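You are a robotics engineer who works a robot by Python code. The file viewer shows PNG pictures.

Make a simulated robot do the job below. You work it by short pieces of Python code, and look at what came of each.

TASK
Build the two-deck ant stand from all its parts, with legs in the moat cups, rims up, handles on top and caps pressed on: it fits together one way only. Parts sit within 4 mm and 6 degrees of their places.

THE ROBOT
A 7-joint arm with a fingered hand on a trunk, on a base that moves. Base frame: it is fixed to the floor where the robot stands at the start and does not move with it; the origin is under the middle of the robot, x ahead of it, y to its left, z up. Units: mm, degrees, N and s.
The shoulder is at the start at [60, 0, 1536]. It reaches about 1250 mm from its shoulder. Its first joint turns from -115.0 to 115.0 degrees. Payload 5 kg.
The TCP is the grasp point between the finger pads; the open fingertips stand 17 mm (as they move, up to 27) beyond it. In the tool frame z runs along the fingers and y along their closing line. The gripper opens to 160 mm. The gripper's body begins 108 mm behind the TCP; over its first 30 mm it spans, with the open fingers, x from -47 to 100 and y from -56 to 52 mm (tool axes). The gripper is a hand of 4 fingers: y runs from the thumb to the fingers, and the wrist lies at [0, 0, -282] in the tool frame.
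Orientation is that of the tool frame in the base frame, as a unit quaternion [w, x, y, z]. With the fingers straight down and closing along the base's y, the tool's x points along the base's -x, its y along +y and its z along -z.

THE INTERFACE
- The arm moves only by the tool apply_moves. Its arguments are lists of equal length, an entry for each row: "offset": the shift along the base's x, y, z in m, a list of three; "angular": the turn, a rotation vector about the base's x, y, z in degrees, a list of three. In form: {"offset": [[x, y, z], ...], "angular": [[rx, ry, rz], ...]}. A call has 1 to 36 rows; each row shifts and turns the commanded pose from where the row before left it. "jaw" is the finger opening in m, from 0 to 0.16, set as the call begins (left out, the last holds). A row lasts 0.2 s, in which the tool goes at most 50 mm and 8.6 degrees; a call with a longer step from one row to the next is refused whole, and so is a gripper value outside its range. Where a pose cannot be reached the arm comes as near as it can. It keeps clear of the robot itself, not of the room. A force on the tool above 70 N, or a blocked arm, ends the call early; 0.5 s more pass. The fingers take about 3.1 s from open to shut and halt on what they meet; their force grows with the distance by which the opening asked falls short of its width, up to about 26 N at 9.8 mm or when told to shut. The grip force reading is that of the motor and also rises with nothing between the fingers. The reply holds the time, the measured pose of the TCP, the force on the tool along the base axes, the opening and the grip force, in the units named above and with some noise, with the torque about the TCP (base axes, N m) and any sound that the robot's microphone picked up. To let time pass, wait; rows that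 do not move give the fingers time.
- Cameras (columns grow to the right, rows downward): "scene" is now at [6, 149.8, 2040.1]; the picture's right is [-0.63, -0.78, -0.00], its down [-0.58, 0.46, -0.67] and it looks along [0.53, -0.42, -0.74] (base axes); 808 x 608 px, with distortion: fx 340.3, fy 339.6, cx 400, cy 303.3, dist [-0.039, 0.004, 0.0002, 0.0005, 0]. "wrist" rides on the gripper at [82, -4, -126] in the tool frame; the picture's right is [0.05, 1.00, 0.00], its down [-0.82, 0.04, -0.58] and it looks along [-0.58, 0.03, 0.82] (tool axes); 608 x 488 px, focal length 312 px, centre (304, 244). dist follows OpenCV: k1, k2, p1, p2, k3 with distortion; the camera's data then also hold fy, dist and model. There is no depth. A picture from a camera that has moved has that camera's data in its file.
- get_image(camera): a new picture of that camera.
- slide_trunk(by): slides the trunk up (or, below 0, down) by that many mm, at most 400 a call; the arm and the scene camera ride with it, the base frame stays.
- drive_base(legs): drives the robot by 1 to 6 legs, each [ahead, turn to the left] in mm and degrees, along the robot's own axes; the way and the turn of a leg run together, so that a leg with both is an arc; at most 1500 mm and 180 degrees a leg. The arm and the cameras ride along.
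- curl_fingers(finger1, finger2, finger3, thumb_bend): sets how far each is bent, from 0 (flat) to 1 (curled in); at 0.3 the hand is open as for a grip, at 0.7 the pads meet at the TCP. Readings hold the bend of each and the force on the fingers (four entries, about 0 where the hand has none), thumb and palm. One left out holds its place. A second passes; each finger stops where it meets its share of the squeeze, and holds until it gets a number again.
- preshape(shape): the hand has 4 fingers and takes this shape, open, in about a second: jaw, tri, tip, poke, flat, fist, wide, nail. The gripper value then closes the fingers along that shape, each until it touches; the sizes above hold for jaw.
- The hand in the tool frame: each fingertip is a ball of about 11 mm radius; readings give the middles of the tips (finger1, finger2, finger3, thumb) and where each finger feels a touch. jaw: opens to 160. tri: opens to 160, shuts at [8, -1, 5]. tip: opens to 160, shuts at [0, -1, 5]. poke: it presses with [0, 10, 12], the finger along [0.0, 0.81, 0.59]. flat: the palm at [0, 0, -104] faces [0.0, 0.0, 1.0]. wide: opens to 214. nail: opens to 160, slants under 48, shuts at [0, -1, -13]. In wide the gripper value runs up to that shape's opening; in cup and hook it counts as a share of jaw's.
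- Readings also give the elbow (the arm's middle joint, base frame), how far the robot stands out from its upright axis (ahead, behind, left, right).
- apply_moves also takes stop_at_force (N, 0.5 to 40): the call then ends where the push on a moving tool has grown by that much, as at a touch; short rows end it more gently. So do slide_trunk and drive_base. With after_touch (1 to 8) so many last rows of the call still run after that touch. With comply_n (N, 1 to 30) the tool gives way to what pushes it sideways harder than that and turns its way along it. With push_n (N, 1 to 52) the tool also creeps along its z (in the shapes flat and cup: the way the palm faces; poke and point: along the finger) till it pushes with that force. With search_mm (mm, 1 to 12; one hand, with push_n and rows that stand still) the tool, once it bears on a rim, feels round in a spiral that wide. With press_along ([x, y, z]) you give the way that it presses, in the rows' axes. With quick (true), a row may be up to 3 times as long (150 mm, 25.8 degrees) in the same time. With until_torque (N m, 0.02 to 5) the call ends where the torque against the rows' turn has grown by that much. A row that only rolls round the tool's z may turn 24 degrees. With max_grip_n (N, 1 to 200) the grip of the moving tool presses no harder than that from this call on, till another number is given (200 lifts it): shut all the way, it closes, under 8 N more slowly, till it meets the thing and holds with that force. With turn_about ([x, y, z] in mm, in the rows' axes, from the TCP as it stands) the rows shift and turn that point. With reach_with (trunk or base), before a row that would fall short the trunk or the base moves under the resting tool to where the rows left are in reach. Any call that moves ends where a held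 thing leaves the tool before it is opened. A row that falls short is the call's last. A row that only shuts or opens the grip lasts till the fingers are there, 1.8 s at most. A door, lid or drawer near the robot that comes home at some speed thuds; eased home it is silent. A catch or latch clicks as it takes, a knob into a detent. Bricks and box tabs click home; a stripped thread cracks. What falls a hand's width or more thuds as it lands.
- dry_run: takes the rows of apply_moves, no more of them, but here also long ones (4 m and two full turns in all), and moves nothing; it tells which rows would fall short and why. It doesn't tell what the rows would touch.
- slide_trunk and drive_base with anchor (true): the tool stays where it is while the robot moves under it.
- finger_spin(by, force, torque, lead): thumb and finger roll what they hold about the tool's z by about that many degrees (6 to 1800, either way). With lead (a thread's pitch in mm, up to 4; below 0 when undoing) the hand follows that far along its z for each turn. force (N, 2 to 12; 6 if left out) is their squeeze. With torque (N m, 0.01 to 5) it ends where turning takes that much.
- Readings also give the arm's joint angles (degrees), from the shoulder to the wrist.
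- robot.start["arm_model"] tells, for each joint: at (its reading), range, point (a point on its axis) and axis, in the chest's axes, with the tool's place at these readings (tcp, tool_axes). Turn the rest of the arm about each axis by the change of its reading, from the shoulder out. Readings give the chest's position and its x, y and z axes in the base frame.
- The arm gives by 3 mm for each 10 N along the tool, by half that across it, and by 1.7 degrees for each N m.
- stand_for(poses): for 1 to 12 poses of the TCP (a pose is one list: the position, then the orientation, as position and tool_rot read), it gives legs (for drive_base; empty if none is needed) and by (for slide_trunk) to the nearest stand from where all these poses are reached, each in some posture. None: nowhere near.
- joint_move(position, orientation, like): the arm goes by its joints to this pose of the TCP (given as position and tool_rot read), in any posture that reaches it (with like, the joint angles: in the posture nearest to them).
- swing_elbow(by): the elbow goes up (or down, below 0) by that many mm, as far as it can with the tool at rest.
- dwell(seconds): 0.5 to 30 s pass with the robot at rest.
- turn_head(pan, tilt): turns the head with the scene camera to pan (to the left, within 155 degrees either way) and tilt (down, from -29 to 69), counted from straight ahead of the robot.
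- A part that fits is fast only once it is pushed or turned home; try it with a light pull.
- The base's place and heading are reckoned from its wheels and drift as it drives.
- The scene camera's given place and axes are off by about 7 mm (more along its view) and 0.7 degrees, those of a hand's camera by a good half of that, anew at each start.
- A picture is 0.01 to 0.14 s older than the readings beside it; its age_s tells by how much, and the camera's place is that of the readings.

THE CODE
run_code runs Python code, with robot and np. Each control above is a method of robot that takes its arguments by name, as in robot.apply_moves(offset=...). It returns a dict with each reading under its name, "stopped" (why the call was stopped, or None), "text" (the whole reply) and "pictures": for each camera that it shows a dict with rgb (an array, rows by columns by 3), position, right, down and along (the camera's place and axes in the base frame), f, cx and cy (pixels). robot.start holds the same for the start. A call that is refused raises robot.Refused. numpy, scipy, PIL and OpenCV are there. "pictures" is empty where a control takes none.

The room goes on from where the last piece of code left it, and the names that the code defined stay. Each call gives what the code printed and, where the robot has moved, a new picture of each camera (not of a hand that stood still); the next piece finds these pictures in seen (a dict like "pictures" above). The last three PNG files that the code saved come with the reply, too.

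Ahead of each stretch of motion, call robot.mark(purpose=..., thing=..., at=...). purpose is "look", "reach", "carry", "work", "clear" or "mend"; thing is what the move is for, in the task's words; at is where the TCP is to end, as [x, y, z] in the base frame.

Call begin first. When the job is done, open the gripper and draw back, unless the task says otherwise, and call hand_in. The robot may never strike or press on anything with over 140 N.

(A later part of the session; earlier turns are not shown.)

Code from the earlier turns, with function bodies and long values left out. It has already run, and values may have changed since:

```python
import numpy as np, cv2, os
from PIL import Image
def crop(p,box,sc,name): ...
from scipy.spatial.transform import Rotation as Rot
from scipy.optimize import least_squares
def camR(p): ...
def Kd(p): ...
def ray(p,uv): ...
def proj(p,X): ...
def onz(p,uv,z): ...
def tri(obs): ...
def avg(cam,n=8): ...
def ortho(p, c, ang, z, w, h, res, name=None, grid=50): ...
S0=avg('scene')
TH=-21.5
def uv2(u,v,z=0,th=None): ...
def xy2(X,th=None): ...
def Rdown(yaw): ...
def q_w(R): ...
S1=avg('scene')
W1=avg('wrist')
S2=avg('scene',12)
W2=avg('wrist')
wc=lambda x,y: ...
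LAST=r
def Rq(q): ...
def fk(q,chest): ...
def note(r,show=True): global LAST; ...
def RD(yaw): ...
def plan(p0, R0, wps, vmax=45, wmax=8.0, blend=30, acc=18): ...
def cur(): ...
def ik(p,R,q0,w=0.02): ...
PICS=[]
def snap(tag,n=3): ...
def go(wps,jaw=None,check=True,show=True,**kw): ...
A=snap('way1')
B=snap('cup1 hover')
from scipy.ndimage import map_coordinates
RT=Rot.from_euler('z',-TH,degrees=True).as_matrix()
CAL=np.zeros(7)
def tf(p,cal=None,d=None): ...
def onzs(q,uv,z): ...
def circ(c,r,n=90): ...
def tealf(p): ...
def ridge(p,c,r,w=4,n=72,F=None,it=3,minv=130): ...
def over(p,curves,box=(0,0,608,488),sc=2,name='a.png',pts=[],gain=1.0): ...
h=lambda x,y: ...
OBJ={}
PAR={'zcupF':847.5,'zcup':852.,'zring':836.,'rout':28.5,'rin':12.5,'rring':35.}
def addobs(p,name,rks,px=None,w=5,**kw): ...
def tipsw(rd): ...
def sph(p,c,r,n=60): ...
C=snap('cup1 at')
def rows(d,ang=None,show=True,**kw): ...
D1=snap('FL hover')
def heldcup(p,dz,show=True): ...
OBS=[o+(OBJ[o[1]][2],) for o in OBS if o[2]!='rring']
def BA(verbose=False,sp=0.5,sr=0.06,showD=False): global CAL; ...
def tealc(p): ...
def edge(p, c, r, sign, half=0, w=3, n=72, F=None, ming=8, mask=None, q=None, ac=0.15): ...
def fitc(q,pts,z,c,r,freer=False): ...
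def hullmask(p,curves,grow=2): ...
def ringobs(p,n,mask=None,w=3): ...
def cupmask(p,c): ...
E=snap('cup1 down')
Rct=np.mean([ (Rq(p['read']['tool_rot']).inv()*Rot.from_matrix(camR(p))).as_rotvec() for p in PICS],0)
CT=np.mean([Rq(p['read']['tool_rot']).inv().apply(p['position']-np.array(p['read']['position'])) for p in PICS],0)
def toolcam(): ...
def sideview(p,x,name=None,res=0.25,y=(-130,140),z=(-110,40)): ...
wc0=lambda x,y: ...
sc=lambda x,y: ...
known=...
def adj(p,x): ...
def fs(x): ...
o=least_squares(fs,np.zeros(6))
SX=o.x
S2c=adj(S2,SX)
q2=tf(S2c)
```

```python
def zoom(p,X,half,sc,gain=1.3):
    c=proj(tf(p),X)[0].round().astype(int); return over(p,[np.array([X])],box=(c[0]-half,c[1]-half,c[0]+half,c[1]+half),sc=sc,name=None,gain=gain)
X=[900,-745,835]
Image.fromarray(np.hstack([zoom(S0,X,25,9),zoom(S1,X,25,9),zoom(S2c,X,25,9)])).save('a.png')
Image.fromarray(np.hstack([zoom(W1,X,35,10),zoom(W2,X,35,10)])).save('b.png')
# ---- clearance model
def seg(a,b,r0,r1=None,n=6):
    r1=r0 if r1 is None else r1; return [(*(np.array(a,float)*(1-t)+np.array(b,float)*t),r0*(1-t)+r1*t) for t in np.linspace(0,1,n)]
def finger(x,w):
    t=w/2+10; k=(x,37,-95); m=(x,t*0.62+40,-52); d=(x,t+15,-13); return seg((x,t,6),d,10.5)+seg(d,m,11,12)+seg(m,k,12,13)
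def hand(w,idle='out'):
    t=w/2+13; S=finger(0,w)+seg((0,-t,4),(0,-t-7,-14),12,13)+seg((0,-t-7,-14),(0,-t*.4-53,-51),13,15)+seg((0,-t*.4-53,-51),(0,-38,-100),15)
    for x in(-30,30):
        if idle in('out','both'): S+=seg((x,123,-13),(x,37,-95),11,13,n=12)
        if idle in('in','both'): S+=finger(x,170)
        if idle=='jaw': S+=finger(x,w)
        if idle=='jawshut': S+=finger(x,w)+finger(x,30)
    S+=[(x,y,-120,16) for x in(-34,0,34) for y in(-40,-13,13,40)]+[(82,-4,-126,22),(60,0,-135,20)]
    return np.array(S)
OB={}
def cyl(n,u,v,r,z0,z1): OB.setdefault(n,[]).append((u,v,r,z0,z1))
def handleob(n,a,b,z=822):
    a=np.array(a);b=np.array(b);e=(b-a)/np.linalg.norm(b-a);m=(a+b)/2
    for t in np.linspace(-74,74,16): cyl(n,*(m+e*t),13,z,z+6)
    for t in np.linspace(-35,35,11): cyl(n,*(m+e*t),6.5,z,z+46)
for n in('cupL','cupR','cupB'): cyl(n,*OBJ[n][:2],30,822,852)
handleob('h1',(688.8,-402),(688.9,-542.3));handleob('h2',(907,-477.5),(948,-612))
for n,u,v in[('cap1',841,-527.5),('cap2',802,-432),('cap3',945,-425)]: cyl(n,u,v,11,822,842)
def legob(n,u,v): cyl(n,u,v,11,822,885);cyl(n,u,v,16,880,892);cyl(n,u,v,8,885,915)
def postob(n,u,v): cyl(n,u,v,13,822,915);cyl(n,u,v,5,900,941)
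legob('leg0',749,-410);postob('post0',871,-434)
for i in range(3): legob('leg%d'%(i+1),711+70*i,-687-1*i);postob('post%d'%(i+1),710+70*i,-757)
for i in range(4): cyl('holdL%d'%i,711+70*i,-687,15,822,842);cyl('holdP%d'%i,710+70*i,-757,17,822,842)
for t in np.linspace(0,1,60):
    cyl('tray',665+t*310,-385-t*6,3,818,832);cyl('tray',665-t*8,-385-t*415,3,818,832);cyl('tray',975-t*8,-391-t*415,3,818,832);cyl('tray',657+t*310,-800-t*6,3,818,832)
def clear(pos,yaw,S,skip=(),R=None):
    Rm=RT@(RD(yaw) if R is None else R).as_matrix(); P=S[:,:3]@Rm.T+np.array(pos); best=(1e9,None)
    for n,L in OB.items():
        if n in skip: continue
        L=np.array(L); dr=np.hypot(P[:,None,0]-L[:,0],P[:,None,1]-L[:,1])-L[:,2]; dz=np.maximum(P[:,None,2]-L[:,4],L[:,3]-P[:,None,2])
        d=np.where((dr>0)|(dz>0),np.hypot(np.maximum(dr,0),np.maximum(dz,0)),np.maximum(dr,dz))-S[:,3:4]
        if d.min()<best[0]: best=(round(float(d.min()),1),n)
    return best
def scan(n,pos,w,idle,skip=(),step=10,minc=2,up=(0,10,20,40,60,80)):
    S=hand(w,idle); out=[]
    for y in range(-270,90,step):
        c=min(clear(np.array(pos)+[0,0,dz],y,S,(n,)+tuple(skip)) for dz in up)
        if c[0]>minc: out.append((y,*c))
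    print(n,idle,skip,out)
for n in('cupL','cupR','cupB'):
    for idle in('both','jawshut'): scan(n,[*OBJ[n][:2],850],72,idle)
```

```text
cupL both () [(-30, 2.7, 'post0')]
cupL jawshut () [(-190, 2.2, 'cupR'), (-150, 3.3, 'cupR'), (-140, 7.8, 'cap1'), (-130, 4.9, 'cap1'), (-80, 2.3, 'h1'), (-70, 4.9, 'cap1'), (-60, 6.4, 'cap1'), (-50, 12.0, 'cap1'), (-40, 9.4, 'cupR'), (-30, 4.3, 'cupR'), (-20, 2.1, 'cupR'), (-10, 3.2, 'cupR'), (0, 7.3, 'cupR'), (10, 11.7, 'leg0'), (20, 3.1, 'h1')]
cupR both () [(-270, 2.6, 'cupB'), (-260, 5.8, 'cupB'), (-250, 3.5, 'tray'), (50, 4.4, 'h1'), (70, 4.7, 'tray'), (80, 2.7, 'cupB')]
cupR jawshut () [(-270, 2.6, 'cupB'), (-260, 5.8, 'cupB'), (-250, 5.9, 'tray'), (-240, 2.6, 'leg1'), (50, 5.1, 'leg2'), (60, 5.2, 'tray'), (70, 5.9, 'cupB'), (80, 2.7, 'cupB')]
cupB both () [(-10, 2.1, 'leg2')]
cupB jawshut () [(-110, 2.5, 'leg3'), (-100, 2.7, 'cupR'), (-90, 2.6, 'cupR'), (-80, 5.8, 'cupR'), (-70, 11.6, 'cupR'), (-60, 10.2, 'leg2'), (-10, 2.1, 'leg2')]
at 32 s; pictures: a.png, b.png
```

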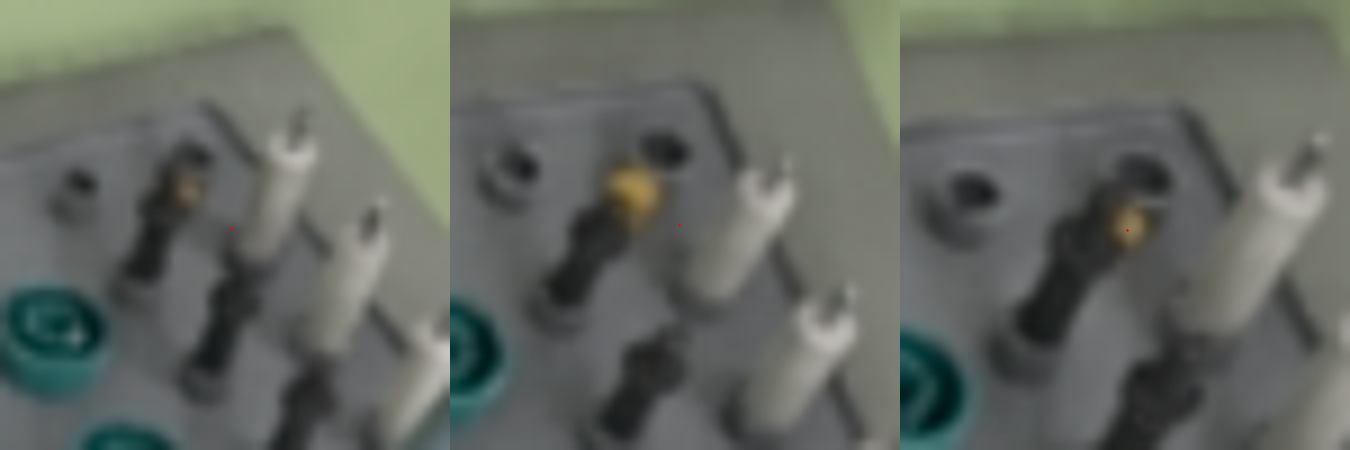

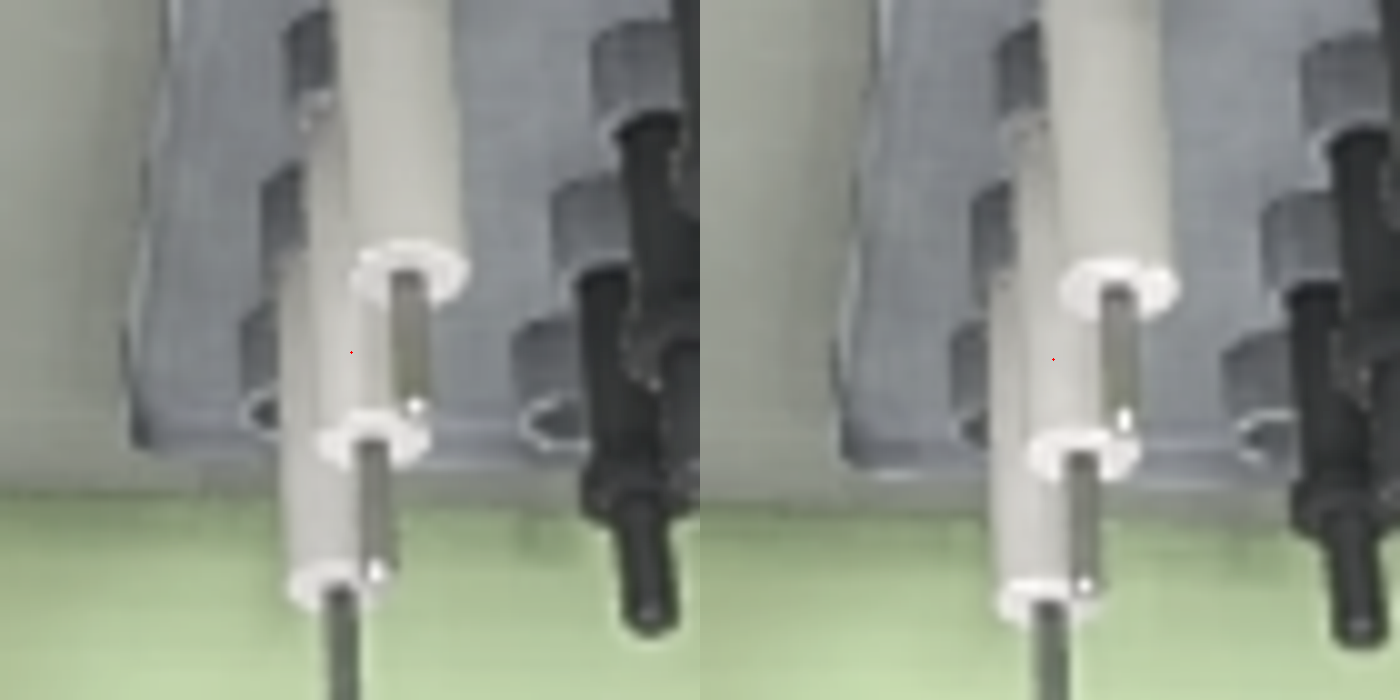

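```python
cyl('cap4',900,-733,11,822,842)
for n,y0 in(('cupL',-50),):
    for y in range(-65,-35,5): print(y,min(clear(np.array([*OBJ[n][:2],850+dz]),y,hand(74,'jaw'),(n,)) for dz in(0,10,20,40,60,80)))
robot.mark(purpose='clear',thing='moat cup 1',at=uv2(620,-93,930).tolist())
rows([[0,0,0]],jaw=76,show=False)
go([(620,-93,900,-90),(640,-150,945,-85)],show=False); F1=snap('cup1 left')
note(robot.preshape(shape='jaw'))
robot.mark(purpose='reach',thing='moat cup 2',at=uv2(*OBJ['cupL'][:2],850).tolist())
go([(720,-380,975,-60),(*OBJ['cupL'][:2],965,-50)],jaw=74); H=snap('cupL hover')
for n in('cupL','cupR','cupB'): addobs(H,n,['rout','rin'],w=4)
crop(H,(0,0,608,488),2,'a.png');crop(F1,(0,0,608,488),2,'b.png')
```

```text
-65 (4.6, 'cap1')
-60 (5.9, 'cap1')
-55 (8.4, 'cap1')
-50 (11.7, 'cap1')
-45 (12.3, 'cupR')
-40 (8.8, 'cupR')
t 35.9 uvz [ 639.9 -149.5  944.2] yaw -85.2 tilt 0.2 F [ 0.2 -1.  -0.5] M [-0.01 -0.   -0.02] w 159.6 g 0.1 ff [0.0, 0.1, 0.0, 0.0, 0.0, 0.1] stop None
   q [6.0, 30.4, 27.1, 137.0, -41.3, 20.5, 54.4] tips [[30.8, 92.0, 5.8], [0.0, 87.9, 6.7], [-29.2, 91.0, 6.5], [-0.6, -89.6, 4.6]]
t 38.6 uvz [ 757.4 -518.2  965.6] yaw -49.9 tilt 0.0 F [-0.1 -0.9 -0.1] M [-0.02 -0.04  0.  ] w 72.4 g 0.0 ff [0.1, 0.0, 0.0, 0.1, 0.1, 0.1] stop None
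   q [58.4, 41.5, 42.4, 117.9, -45.9, 38.4, -23.5] tips [[28.9, 46.8, 5.8], [-0.3, 47.8, 5.7], [-29.8, 46.0, 5.7], [-0.1, -48.7, 3.2]]
    joints allow a turn about the tool's z of [290.0, -170.0]
cupL hover cupL rout 72 [ 758.5 -516.   851.8] 28.45
cupL hover cupL rin 72 [ 758.6 -515.9  851.8] 12.79
cupL hover cupR rout 50 [ 728.3 -608.2  851.8] 28.45
cupL hover cupR rin 34 [ 728.4 -608.1  851.8] 12.74
cupL hover cupB rout 72 [ 825.2 -616.6  851.8] 28.53
cupL hover cupB rin 72 [ 825.3 -616.5  851.8] 12.81
at 39 s; pictures: scene, wrist, a.png, b.png
```

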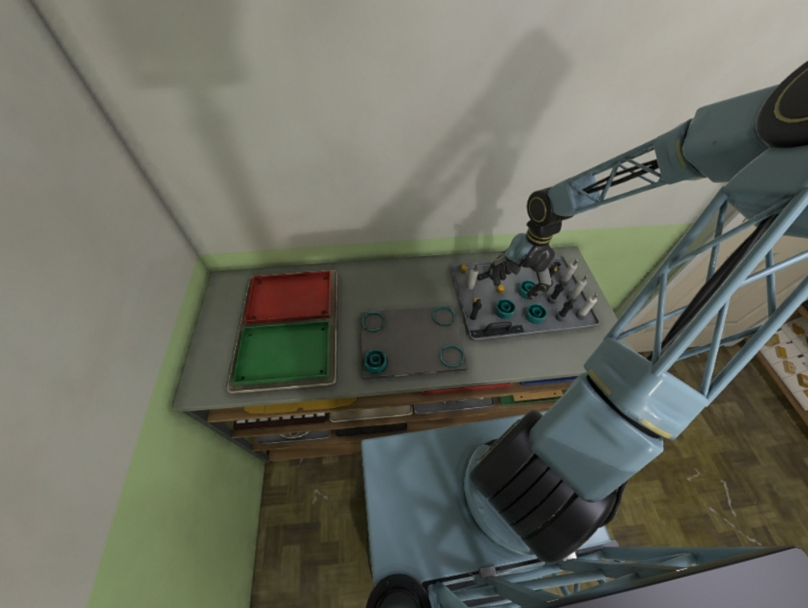

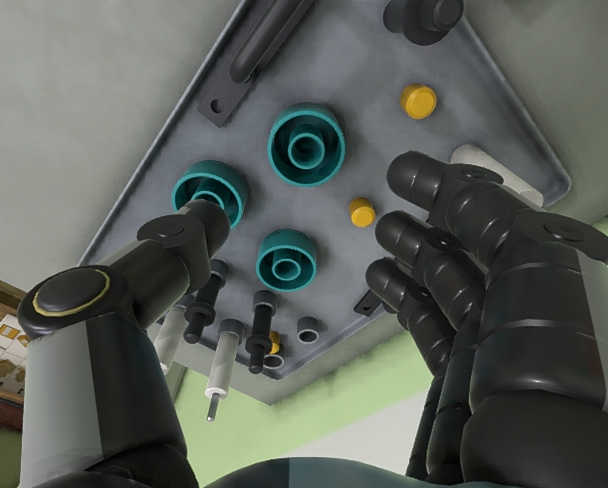

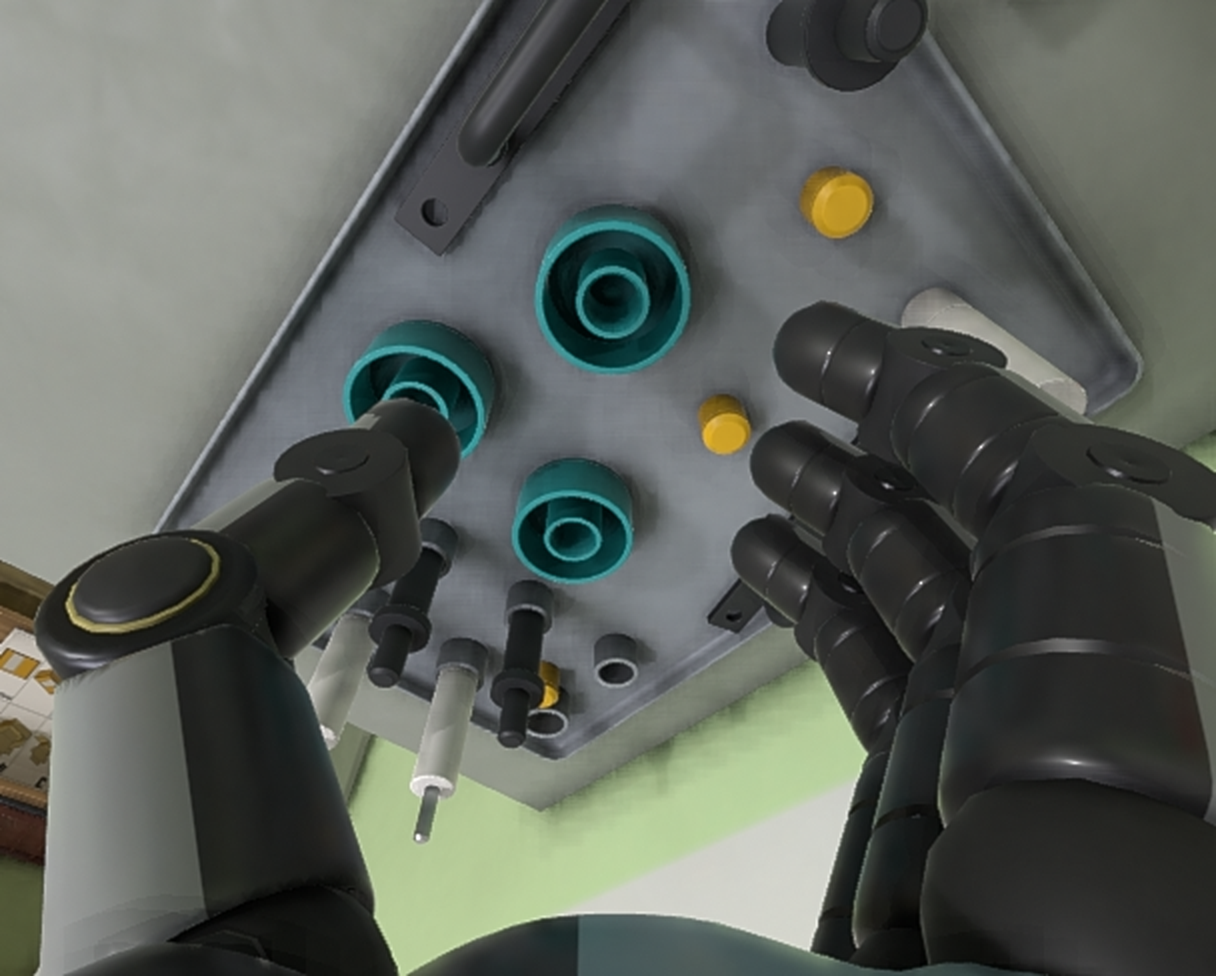

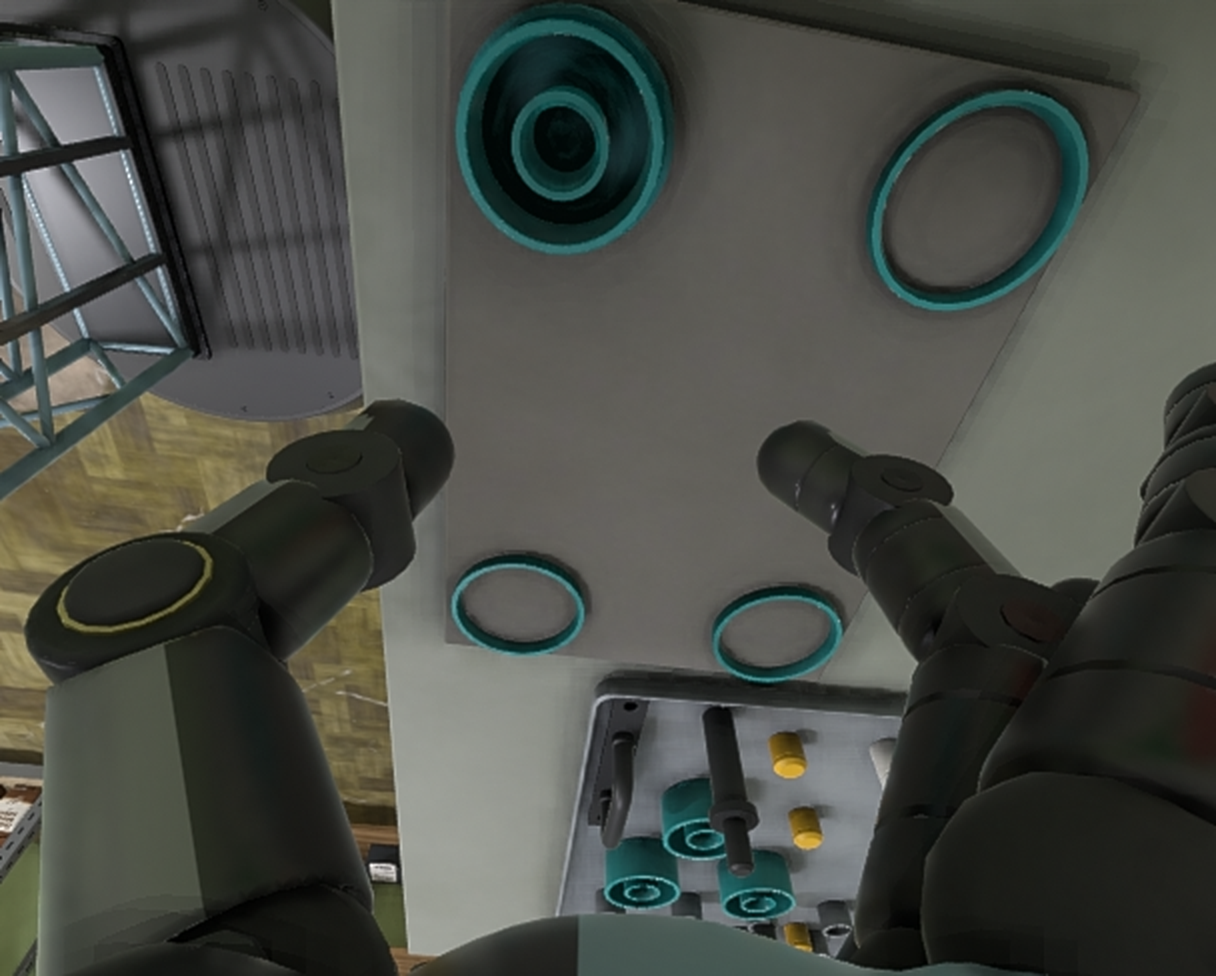

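```python
OBS=[o if len(o)==5 else o+(OBJ[o[1]][2],) for o in OBS]
def addobs(p,name,rks,px=None,w=5,quiet=True,**kw):
    for rk in rks:
        c=np.array([*OBJ[name][:2],PAR[OBJ[name][2]]])
        if px is not None: c=onzs(tf(p),px,c[2])[0]
        pts,c,r=ridge(p,c,PAR[rk],w=w,**kw)
        if pts is None or abs(r-PAR[rk])>1: print('none',name,rk); continue
        if not quiet: print(p['tag'],name,rk,len(pts),c.round(1),round(r,2))
        OBS.append((p,name,rk,pts,OBJ[name][2]))
for n in('BL','FR','BR'): ringobs(F1,n)
PAR['zcupS']=864.; OBJ['cFL']=[619.5,-93,'zcupS']; addobs(F1,'cFL',['rout','rin'],minv=100,quiet=False)
for n in('cupL','cupR','cupB'): pass
BA(showD=True)
for n,obs in [('leg0 top',[(H,h(896,22)),(F1,h(741,868)),(A,h(338,652))]),('cap2',[(H,h(840,205)),(F1,h(791,769))]),('cap1',[(H,h(726,432)),(F1,h(808,840)),(A,h(156,438))]),('leg2 top',[(H,h(383,677)),(W1,(280+540/7-.5,340+607/7-.5))]),('post3 tip',[(H,h(421,838)),(W1,(280+290/7-.5,340+782/7-.5))]),('h1R',[(H,h(434,211)),(A,h(402,376)),(B,h(803,186))])]:
    print(n,*tri([(tf(p),uv) for p,uv in obs]))
print(onzs(tf(H),h(935,310),822), onzs(tf(H),h(733,616),827))
```

```text
cup1 left cFL rout 72 [618.9 -92.7 864. ] 28.42
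cup1 left cFL rin 72 [618.9 -92.8 864. ] 12.71
cal [ 1.35 -2.27 -1.52 -0.33 -0.19  0.21 -0.04] +- [0.4  1.59 2.17 0.06 0.06 0.07 0.19]
{'cupF': ([621.0, -474.5], 0.3), 'cupR': ([728.4, -607.8], 0.4), 'FR': ([614.9, -312.8], 0.3), 'cupB': ([825.3, -616.2], 0.6), 'BR': ([754.9, -316.0], 0.4), 'FL': ([620.5, -92.9], 0.5), 'BL': ([760.0, -96.0], 0.5), 'cupL': ([758.7, -515.6], 0.4), 'cFL': ([619.2, -92.8], 0.5)}
{'zcupF': (847.82, 2.7), 'zcup': (851.9, 2.7), 'zring': (841.54, 2.7), 'rout': (28.48, 0.1), 'rin': (12.81, 0.0), 'rri': (31.46, 0.1), 'rro': (34.05, 0.1), 'zboard': (834.01, 2.7), 'zcupS': (863.44, 2.7)}
D {'way1': [-0.08, -0.05, 0.22, 0.06, 0.01, 0.0], 'cup1 hover': [-0.34, 0.82, -0.14, 0.02, 0.01, -0.05], 'cup1 at': [0.44, -0.73, 0.19, 0.01, -0.01, 0.01], 'FL hover': [-0.12, 0.01, -0.29, -0.01, -0.01, 0.04], 'cupL hover': [0.04, 0.1, 0.05, 0.02, 0.01, -0.01], 'cup1 left': [0.07, -0.1, -0.02, 0.02, 0.01, -0.01]}
leg0 top [ 746.75 -410.55  915.64] [0.4, 0.3, 0.4]
cap2 [ 798.59 -434.24  842.26] [0.8, 0.8]
cap1 [ 841.55 -527.53  840.67] [0.7, 0.5, 0.5]
leg2 top [ 782.52 -688.38  914.48] [1.3, 1.3]
post3 tip [ 852.75 -757.2   936.57] [1.0, 1.0]
h1R [ 688.78 -542.5   827.03] [0.1, 0.3, 0.5]
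[[ 871.77 -429.46  822.  ]] [[ 949.65 -612.77  827.  ]]
at 39 s; pictures: none, as the robot has not moved
```

```python
EST=None  # running estimate of the commanded pose
def campose():
    p=robot.get_image(camera='wrist')['pictures']['wrist']; R=Rot.from_matrix(camR(p))*Rot.from_rotvec(Rct).inv()
    return np.array(p['position'])-R.apply(CT),R
def meas():
    a,Ra=np.array(LAST['position'],float),Rq(LAST['tool_rot']); b,Rb=campose()
    return (a+b)/2,Rot.concatenate([Ra,Rb,Rb]).mean()
def cur(): return EST if EST is not None else meas()
def act(off,ang,show=True,**kw):
    global EST
    p,R=cur(); r=robot.apply_moves(offset=off,angular=ang,**kw); note(r,show)
    m,Rm=meas()
    if r['stopped'] or any(k in kw for k in('push_n','comply_n','search_mm','turn_about')): EST=(m,Rm)
    else:
        p=p+np.sum(off,0)*1000
        for a in ang: R=Rot.from_rotvec(np.radians(a))*R
        if show: print('   meas-cmd',xy2(m-p).round(1),xy2(np.degrees((Rm*R.inv()).as_rotvec())).round(2))
        EST=(p+0.5*(m-p),Rot.concatenate([R,Rm]).mean()) if np.linalg.norm(m-p)<5 else (m,Rm)
    return r
def go(wps,jaw=None,check=True,show=True,tail=0,**kw):
    pk={k:kw.pop(k) for k in('vmax','wmax','blend','acc') if k in kw}
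    W=[(uv2(*w[:3]),RD(w[3]) if not isinstance(w[3],Rot) else w[3]) for w in wps]
    off,ang=plan(*cur(),W,**pk); off+=[[0,0,0]]*tail; ang+=[[0,0,0]]*tail
    assert len(off)<=36,len(off)
    if check:
        t=robot.dry_run(offset=off,angular=ang)['text']
        if not t.startswith('every'): print('DRY:',t); raise RuntimeError('short')
    if jaw is not None: kw['jaw']=jaw/1000
    return act(off,ang,show,**kw)
def rows(d,ang=None,show=True,**kw):
    d=np.atleast_2d(np.array(d,float)); off=(d@RT/1000).tolist()
    an=np.zeros_like(d) if ang is None else np.atleast_2d(np.array(ang,float))@RT
    if 'jaw' in kw: kw['jaw']=kw['jaw']/1000
    if 'press_along' in kw: kw['press_along']=(np.array(kw['press_along'],float)@RT).tolist()
    return act(off,an.tolist(),show,**kw)
for n in('leg0','post0','cap2'): OB.pop(n)
legob('leg0',746.8,-410.5);postob('post0',871.5,-430);cyl('cap2',798.6,-434.2,11,822,842)
c=OBJ['cupL'][:2]
go([(*c,910,-48),(*c,849,-48)],vmax=30,acc=12); H2=snap('cupL at'); heldcup(H2,2)
rows([[0,0,0]]*3,jaw=52,max_grip_n=12); H3=snap('cupL held'); heldcup(H3,2)
```

```text
t 40.3 uvz [ 758.2 -514.9  848.5] yaw -47.9 tilt 0.4 F [-0.8 -0.6 -0.3] M [ 0.03  0.01 -0.01] w 73.5 g 0.1 ff [0.0, 0.0, 0.1, 0.0, 0.0, 0.1] stop None
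   q [50.1, 50.8, 31.4, 116.9, -56.9, 28.5, -16.0] tips [[28.9, 46.8, 5.8], [-0.3, 47.8, 5.7], [-29.8, 46.0, 5.7], [-0.1, -48.7, 3.2]]
    joints allow a turn about the tool's z of [290.0, -170.0]
   meas-cmd [-0.1  0.5  0.2] [-0.04 -0.39  0.11]
held cup [ 759.41 -515.58  852.46] rel tcp [ 1.26 -0.72  3.96] rms 0.14 40 28
t 42.0 uvz [ 758.2 -515.   848.8] yaw -47.9 tilt 0.5 F [ 1.1  0.5 -1. ] M [0.01 0.04 0.05] w 50.8 g 3.4 ff [0.0, 4.2, 0.1, 0.0, 4.2, 0.1] stop None
   q [50.1, 50.7, 31.3, 116.9, -57.0, 28.4, -15.9] tips [[30.2, 32.3, 4.9], [0.1, 41.1, 6.3], [-29.5, 33.2, 5.9], [-0.2, -37.6, 5.0]]
    mean force [-0.29, 0.11, 0.28]
    touch [None, [0.8, 33.1, 5.7], None, [-0.7, -26.7, 4.1]]
    joints allow a turn about the tool's z of [290.0, -170.0]
   meas-cmd [-0.   0.2  0.3] [-0.08 -0.25  0.07]
held cup [ 762.17 -512.91  853.33] rel tcp [3.99 2.04 4.53] rms 0.2 38 18
at 42 s; pictures: scene, wrist
```

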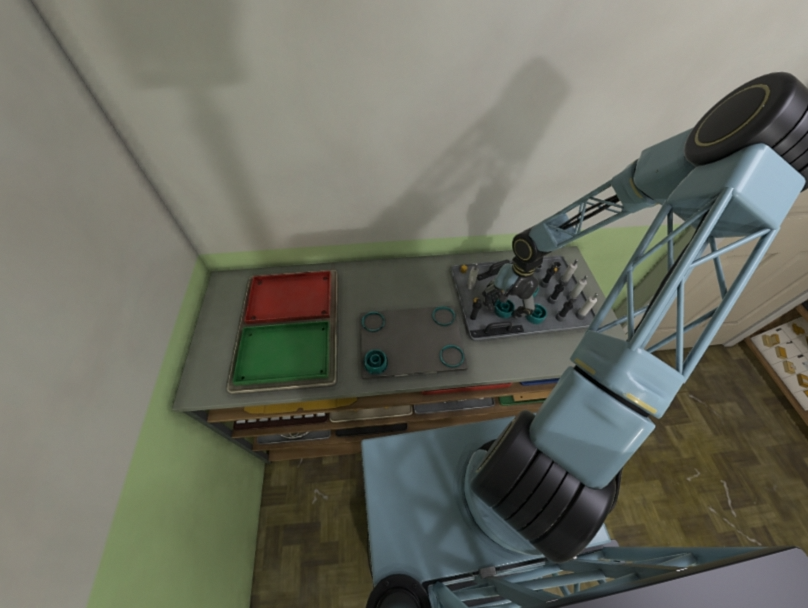

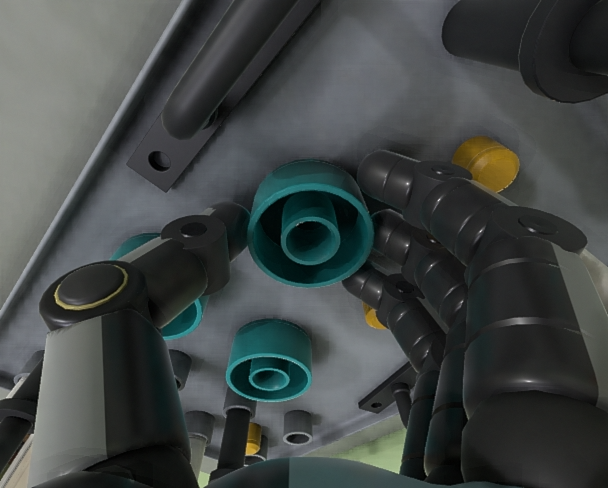

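```python
def rin_tool(p,c): 
    return (Rq(p['read']['tool_rot']).inv()).apply((np.array(c)@RT)-np.array(p['read']['position']))
def heldcup(p,guess,show=True):
    q=tf(p); Rt=Rot.from_matrix(camR(p))*Rot.from_rotvec(Rct).inv(); X=xy2(np.array(p['position'])-Rt.apply(CT))
    c=X+xy2(Rt.apply(guess)); mv=np.percentile(map_coordinates(tealf(p),proj(q,circ(c,28.5))[:,::-1].T,order=1),50)*0.5+25
    p1,c1,r1=ridge(p,c,PAR['rout'],w=5,minv=mv); p2,c2,r2=ridge(p,c1,PAR['rin'],w=3,minv=mv)
    def f(x): return np.r_[np.hypot(*(onzs(q,p1,x[2])[:,:2]-x[:2]).T)-PAR['rout'],np.hypot(*(onzs(q,p2,x[2])[:,:2]-x[:2]).T)-PAR['rin']]
    o=least_squares(f,c1,loss='cauchy',f_scale=.3)
    t=Rt.inv().apply((o.x-X)@RT)
    if show: print('held cup',o.x,'in tool',t,'rms',o.fun.std().round(2),len(p1),len(p2))
    return o.x,t
_,t=heldcup(H3,[0,3,-3])
def tcp_for(target,t,yaw): return np.array(target)-xy2(RD(yaw).apply(t))
T=tcp_for([*OBJ['BL'][:2],903],t,-80); print(T)
robot.mark(purpose='carry',thing='moat cup 2',at=uv2(T[0],T[1],860).tolist())
go([(758.3,-515,985,-48),(755,-330,975,-62),(T[0],T[1],T[2]+25,-80),(*T,-80)],blend=35); D2=snap('BL hover')
hc,t=heldcup(D2,t)
def ringhere(p,n,mask):
    q=tf(p);c=OBJ[n][:2];L=[]
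    for rk,zk,sg,hf in [('rri','zring',1,1),('rro','zring',-1,-1),('rri','zboard',1,-1),('rro','zboard',-1,1)]:
        pts=edge(p,[*c,PAR[zk]],PAR[rk],sg,hf,w=3,mask=mask,ming=5)
        if len(pts)>3: L.append((onzs(q,pts,PAR[zk]),PAR[rk]))
    o=least_squares(lambda x:np.concatenate([np.hypot(*(P[:,:2]-x).T)-r for P,r in L]),c,loss='cauchy',f_scale=.3)
    print('ring',n,o.x,'map',np.round(c,1),len(o.fun),o.fun.std().round(2)); return o.x
rc=ringhere(D2,'BL',cupmask(D2,hc)); print('corr',rc-hc[:2])
over(D2,[circ(hc,28.5),circ(hc-[0,0,30],30),circ([*rc,PAR['zring']],31.4)],box=(200,90,420,310),sc=4);
```

```text
held cup [ 762.33 -513.    853.04] in tool [-0.41  3.96 -2.99] rms 0.26 57 62
[756.   -96.29 900.01]
t 45.6 uvz [754.9 -95.2 899.6] yaw -80.4 tilt 0.3 F [0.8 0.6 0. ] M [ 0.01  0.03 -0.01] w 52.3 g 1.8 ff [0.0, 1.9, 0.0, 0.0, 1.8, 0.1] stop None
   q [4.6, 43.4, 28.8, 119.1, -43.8, 28.3, 49.4] tips [[30.0, 36.5, 6.4], [-0.1, 40.1, 7.5], [-30.1, 35.8, 6.0], [0.3, -40.2, 3.9]]
    touch [None, [0.5, 31.1, 6.6], None, [-1.2, -28.0, 4.7]]
    joints allow a turn about the tool's z of [220.0, -240.0]
   meas-cmd [-1.3  0.6 -0.2] [ 0.19  0.15 -0.29]
held cup [756.62 -97.11 901.16] in tool [-1.26  2.02 -1.18] rms 0.18 72 72
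ring BL [759.07 -95.27] map [760. -96.] 55 0.38
corr [2.45 1.84]
at 46 s; pictures: scene, wrist, a.png
```

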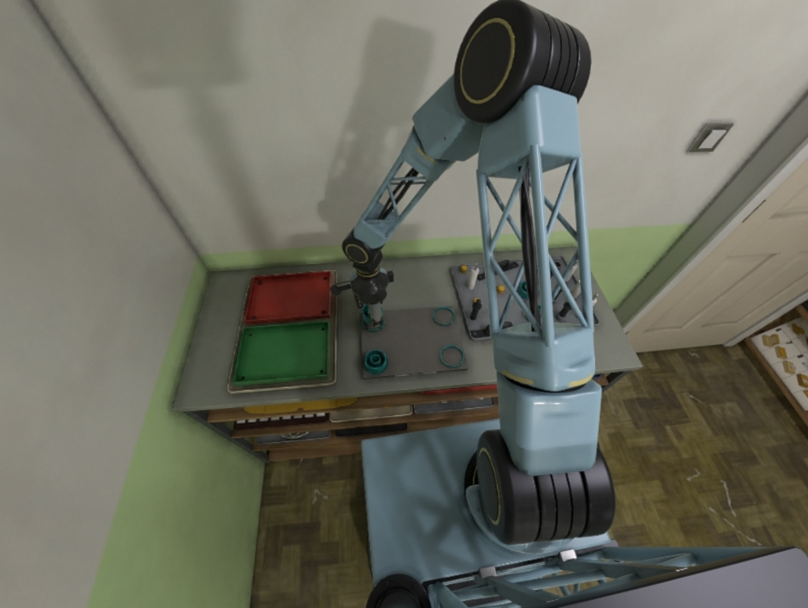

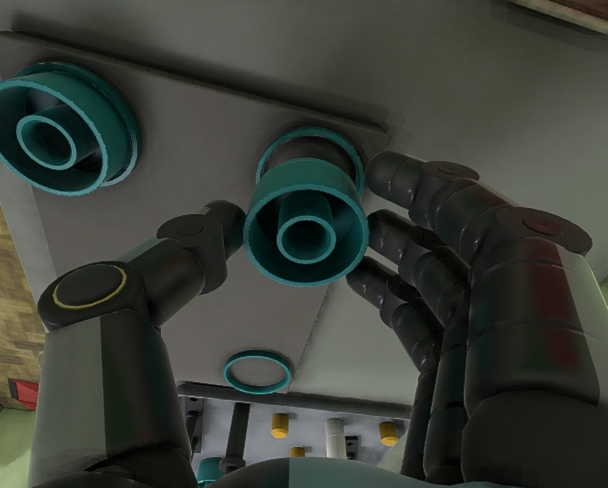

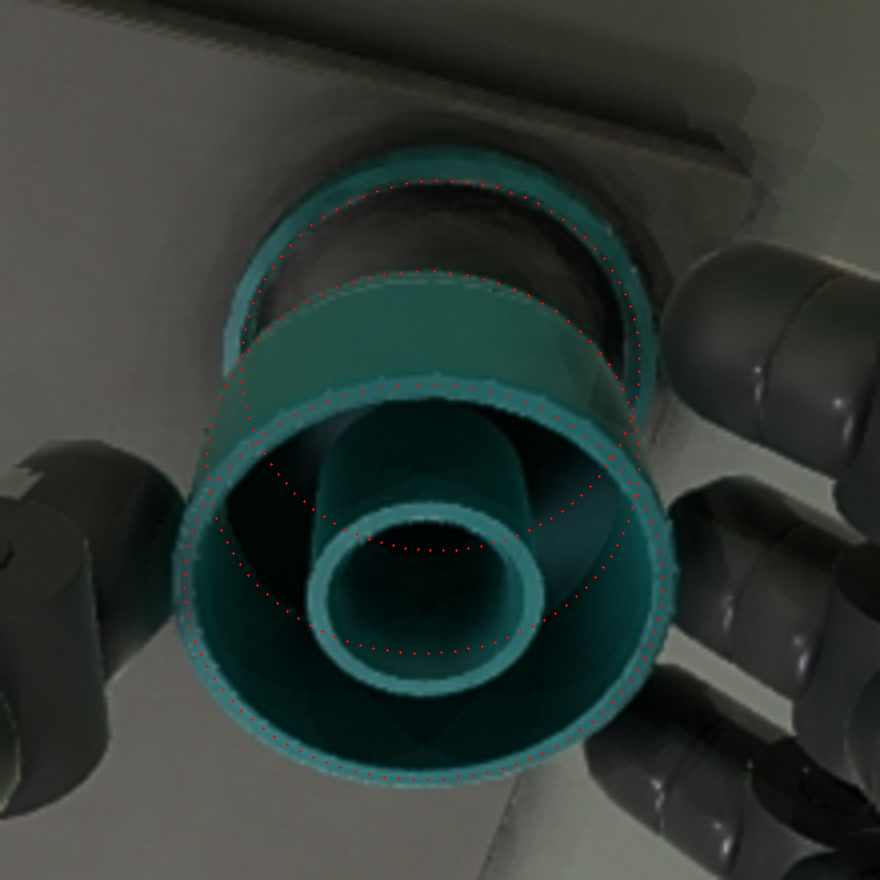

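```python
r=rows([[2.4,1.6,-12],[0,0,-10]]+[[0,0,-4]]*3+[[0,0,-2]]*3,stop_at_force=2.5)
E2=snap('cup2 down'); hc,t=heldcup(E2,t); rc=ringhere(E2,'BL',hullmask(E2,[circ(hc,30.5),circ(hc-[0,0,21],30.5)]))
crop(E2,(200,110,420,310),4,'a.png')
```

```text
t 48.1 uvz [758.5 -94.4 864. ] yaw -80.4 tilt 0.3 F [ 0.3 -0.1 -0.6] M [-0.03  0.02 -0.01] w 52.9 g 3.1 ff [0.0, 2.5, 0.0, 0.0, 2.5, 0.0] stop stopped in row 8: the force on the tool changed by as much as was asked; the commanded pose now lies on the row's line, as far along as the tool got
   q [1.5, 46.8, 25.1, 117.8, -45.9, 25.2, 51.2] tips [[29.8, 35.9, 6.1], [-0.1, 39.2, 6.1], [-30.1, 35.8, 6.0], [0.3, -40.2, 3.9]]
    touch [None, [1.2, 30.0, 5.9], None, [-0.4, -28.2, 4.0]]
    joints allow a turn about the tool's z of [220.0, -240.0]
    stopped in row 8 the force on the tool changed by as much as was asked; the commanded pose now lies on the row's line, as far along as the tool got
held cup [760.19 -99.91 865.02] in tool [-5.33  1.24 -0.99] rms 0.72 46 72
ring BL [759.3  -96.27] map [760. -96.] 19 0.14
at 48 s; pictures: scene, wrist, a.png
```

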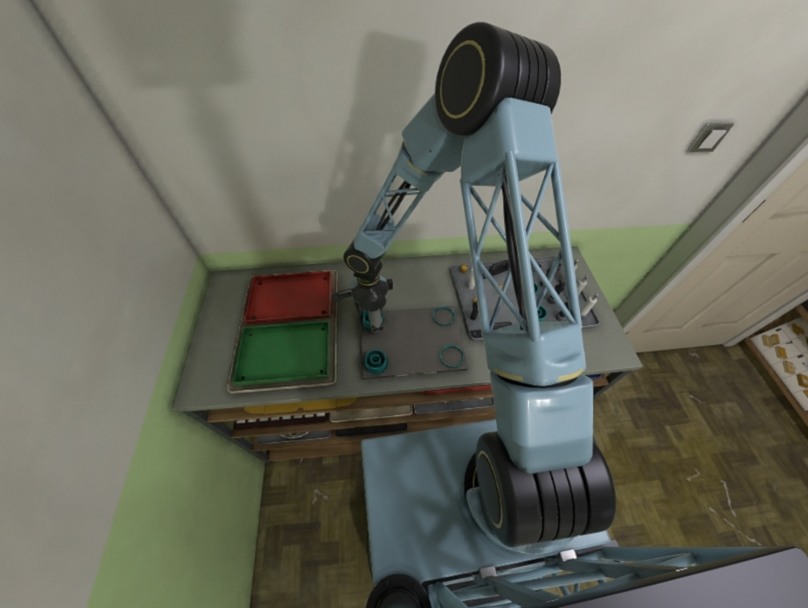

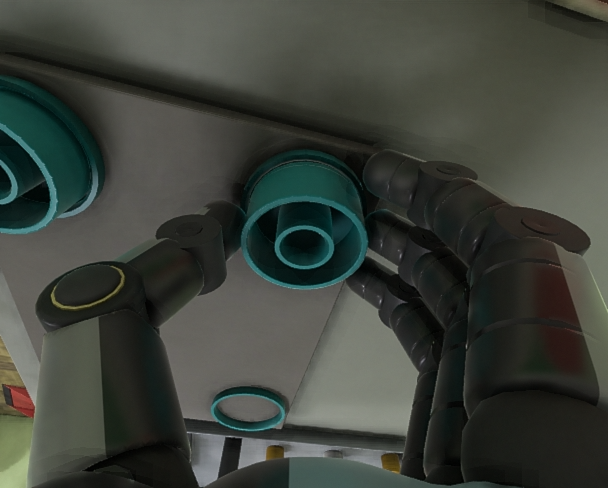

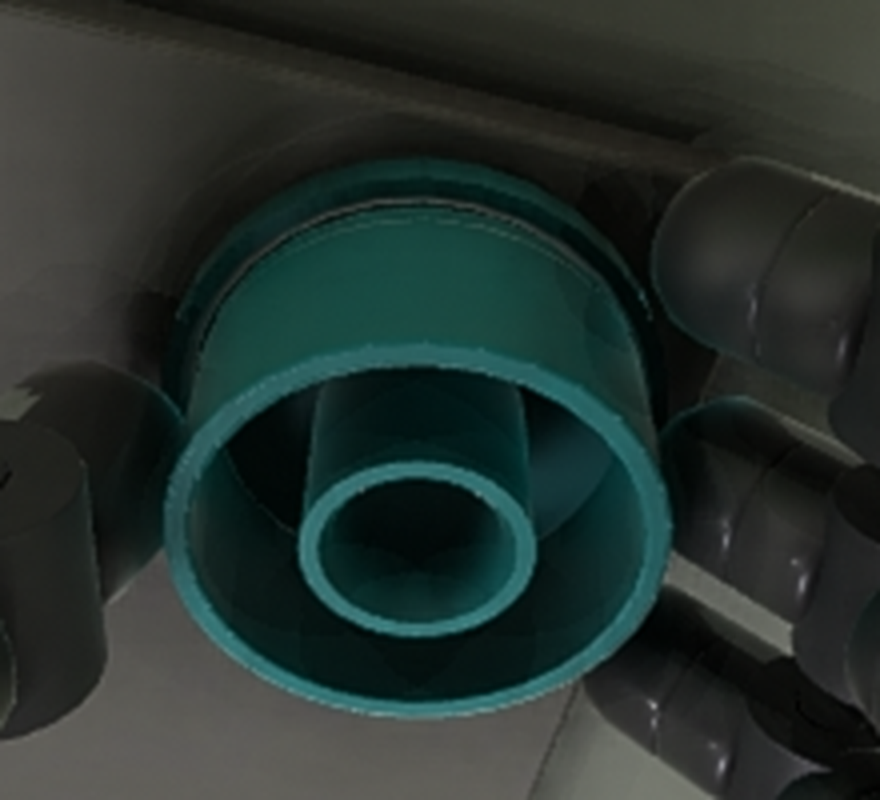

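```python
def frame(ax):
    ax=np.array(ax,float);ax/=np.linalg.norm(ax);a=np.cross([0,1,0],ax);a/=np.linalg.norm(a);return a,np.cross(ax,a),ax
def circ3(c,ax,r,n=90):
    a,b,_=frame(ax);t=np.arange(n)*2*np.pi/n;return np.array(c)+r*(np.cos(t)[:,None]*a+np.sin(t)[:,None]*b)
def onplane(q,uv,c,ax):
    P=onzs(q,uv,q['position'][2]-100); v=P-q['position']; return q['position']+v*(((np.array(c)-q['position'])@ax)/(v@ax))[:,None]
def cuppose(p,c0,show=True):
    q=tf(p);F=tealf(p);x=np.r_[c0,0,0]
    for it in range(4):
        ax=np.array([x[3],x[4],1]);ax/=np.linalg.norm(ax);L=[]
        for r in(PAR['rout'],PAR['rin']):
            ts=np.linspace(-3.5,3.5,41);pts=[]
            for e in circ3([0,0,0],ax,1,72):
                uv=proj(q,x[:3]+(r+ts)[:,None]*e);v=map_coordinates(F,[uv[:,1],uv[:,0]],order=1);i=v.argmax()
                lo=max(v[:i+1].min(),v[i:].min());th=(v[i]+lo)/2
                if v[i]-lo<15: continue
                ww=np.clip(v-th,0,(v[i]-th)*.5);pts.append((uv*ww[:,None]).sum(0)/ww.sum())
            L.append((np.array(pts),r))
        def f(x):
            ax=np.array([x[3],x[4],1]);ax/=np.linalg.norm(ax)
            return np.concatenate([np.linalg.norm(onplane(q,pts,x[:3],ax)-x[:3],axis=1)-r for pts,r in L])
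        o=least_squares(f,x,loss='cauchy',f_scale=.3);x=o.x
    ax=np.array([x[3],x[4],1]);ax/=np.linalg.norm(ax)
    if show: print('cup top',x[:3],'tilt u,v deg',np.degrees(x[3:]),'bottom',x[:3]-30*ax,'rms',o.fun.std().round(2))
    return x[:3],ax
cuppose(D2,[756.6,-97.1,901.2]);cuppose(E,[619,-93.3,863.7])
c,ax=cuppose(E2,hc)
over(E2,[circ3(c,ax,28.5),circ3(c-30*ax,ax,30),circ([*OBJ['BL'][:2],PAR['zring']],31.4)],box=(220,130,400,300),sc=5,gain=1.4);
```

```text
cup top [756.65 -96.86 901.52] tilt u,v deg [ 1.16 -0.23] bottom [756.04 -96.73 871.53] rms 0.13
cup top [619.26 -93.43 863.6 ] tilt u,v deg [0.15 0.18] bottom [619.19 -93.53 833.6 ] rms 0.1
cup top [759.92 -98.35 868.02] tilt u,v deg [ 0.76 -6.41] bottom [759.52 -95.01 838.21] rms 0.12
at 48 s; pictures: a.png
```

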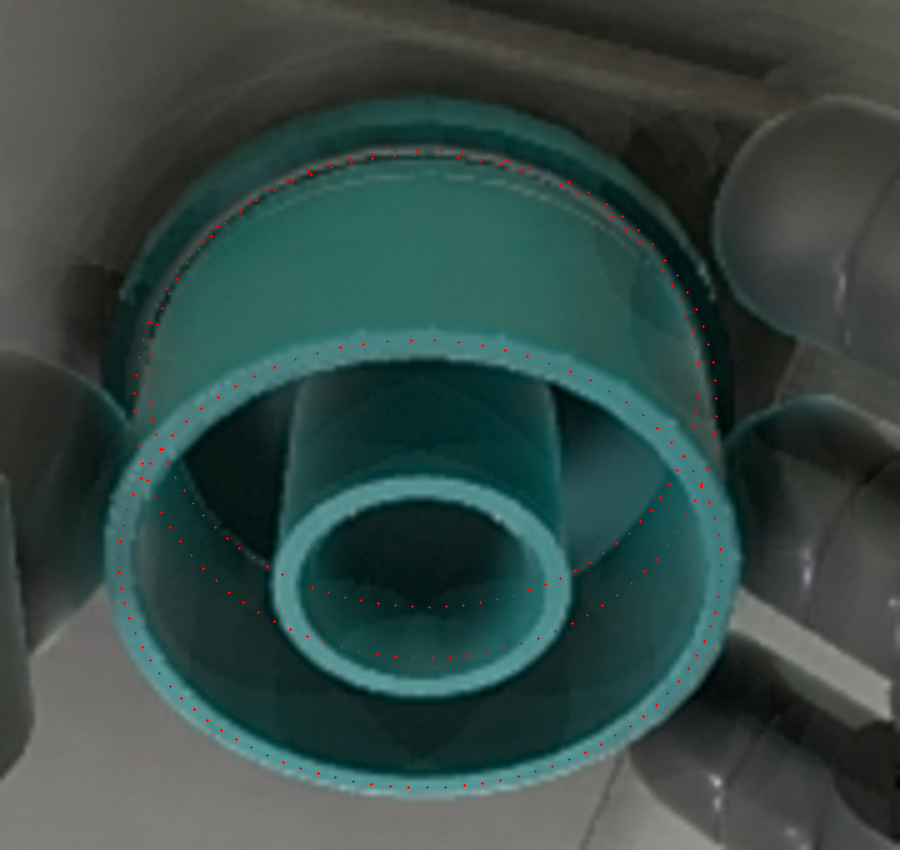

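```python
robot.mark(purpose='mend',thing='moat cup 2',at=uv2(758.5,-95,860).tolist())
r=rows([[0.3,-1.6,0],[0,0,-1.2],[0,0.5,-1.2],[0,0.6,-1.2],[0,0.6,-1.2],[0,0,-1]],stop_at_force=4)
E2=snap('cup2 down'); c,ax=cuppose(E2,c-[0,-2,4])
```

```text
t 49.6 uvz [758.6 -94.9 859.5] yaw -80.4 tilt 0.3 F [-0.  -0.2  0. ] M [0.   0.   0.01] w 52.9 g 2.0 ff [0.0, 2.5, 0.0, 0.1, 2.7, 0.0] stop None
   q [1.1, 47.2, 24.6, 117.7, -46.1, 24.8, 51.4] tips [[29.8, 35.9, 6.1], [-0.1, 39.2, 6.1], [-30.1, 35.8, 6.0], [0.3, -40.2, 3.9]]
    touch [None, [0.6, 30.1, 5.7], None, [-1.1, -28.8, 3.5]]
    joints allow a turn about the tool's z of [220.0, -240.0]
   meas-cmd [-0.4  0.3  1.7] [-0.01 -0.   -0.03]
cup top [759.45 -96.16 864.59] tilt u,v deg [-0.17 -1.46] bottom [759.54 -95.4  834.6 ] rms 0.12
at 50 s; pictures: scene, wrist
```

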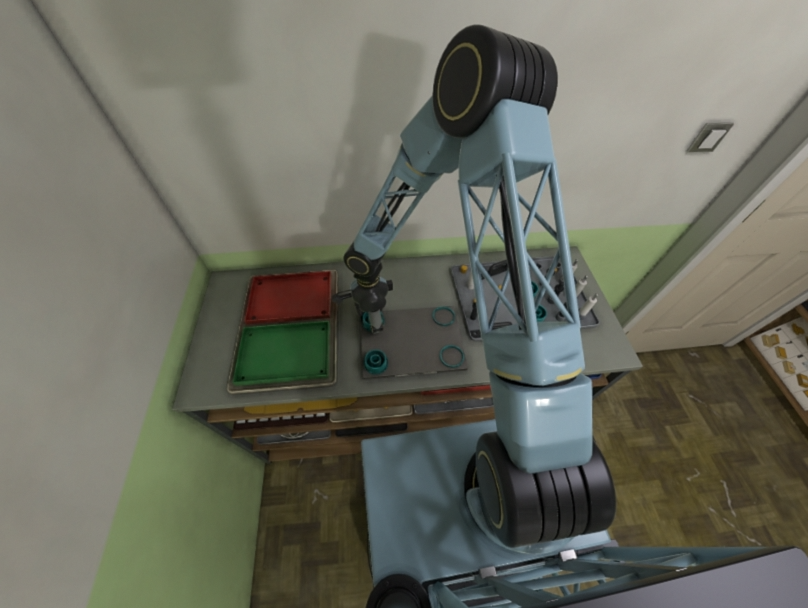

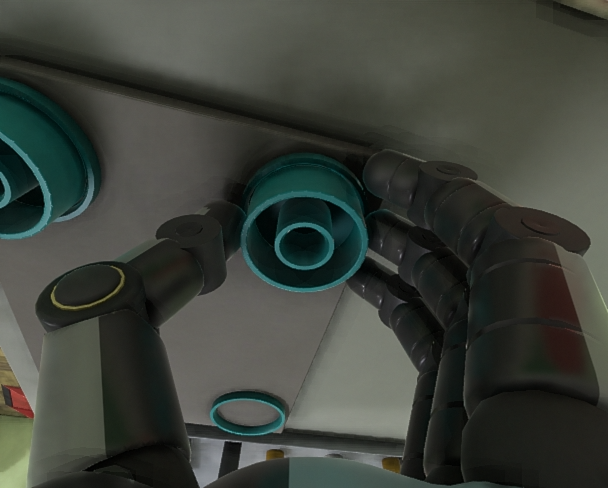

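```python
def pathclear(wps,S,skip=(),start=None,**pk):
    p,R=cur() if start is None else (uv2(*start[:3]),RD(start[3]))
    off,ang=plan(p,R,[(uv2(*w[:3]),RD(w[3]) if not isinstance(w[3],Rot) else w[3]) for w in wps],**pk); best=(1e9,)
    for o,a in zip(off,ang):
        for k in range(4):
            p=p+np.array(o)*250;R=Rot.from_rotvec(np.radians(a)/4)*R
            c=clear(xy2(p),0,S,skip,R=R)
            if c[0]<best[0]: best=(*c,xy2(p).round(0).tolist())
    print('rows',len(off),'clearance',best); return best[0]
OB.pop('cupL'); cyl('board',690,-205,135,818,834)
OB.pop('board')
cyl('cFL',619.2,-92.8,30,834,864);cyl('cBL',759.6,-95.6,30,834,864)
for y in range(-85,-50,5): print(y,min(clear(np.array([*OBJ['cupB'][:2],849+dz]),y,hand(74,'jaw'),('cupB',)) for dz in(0,10,20,40,60,80)))
robot.mark(purpose='clear',thing='moat cup 2',at=uv2(758.6,-95,900).tolist())
rows([[0,0,0]],jaw=74,show=False)
c=OBJ['cupB'][:2]
wps=[(758.6,-95,925,-80),(775,-330,985,-72),(815,-585,985,-65),(*c,955,-65),(*c,849,-65)]
if pathclear(wps,hand(74,'jaw'),blend=30)>3:
    robot.mark(purpose='reach',thing='moat cup 3',at=uv2(*c,849).tolist())
    go(wps,blend=30,acc=14); H4=snap('cupB at'); heldcup(H4,[0,0,-3])
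```

```text
-85 (2.6, 'cupR')
-80 (4.7, 'cupR')
-75 (7.5, 'cupR')
-70 (10.8, 'cupR')
-65 (14.7, 'cupR')
-60 (9.7, 'leg2')
-55 (3.7, 'leg2')
rows 18 clearance (5.5, 'cBL', [758.0, -94.0, 864.0])
t 55.3 uvz [ 827.  -615.   848.5] yaw -64.9 tilt 0.1 F [-0.8 -0.1 -0.8] M [-0.01  0.01  0.03] w 73.2 g 0.0 ff [0.0, 0.0, 0.1, 0.0, 0.0, 0.0] stop None
   q [53.5, 56.7, 32.0, 100.3, -46.6, 37.2, -17.5] tips [[29.6, 47.4, 6.4], [0.1, 47.8, 6.1], [-30.3, 47.1, 5.9], [-0.5, -48.8, 3.3]]
    joints allow a turn about the tool's z of [270.0, -170.0]
   meas-cmd [1.3 0.8 0.1] [ 0.09 -0.08 -0.05]
held cup [ 824.9  -615.59  851.61] in tool [ 0.81 -0.98 -1.97] rms 0.17 68 72
at 55 s; pictures: scene, wrist
```

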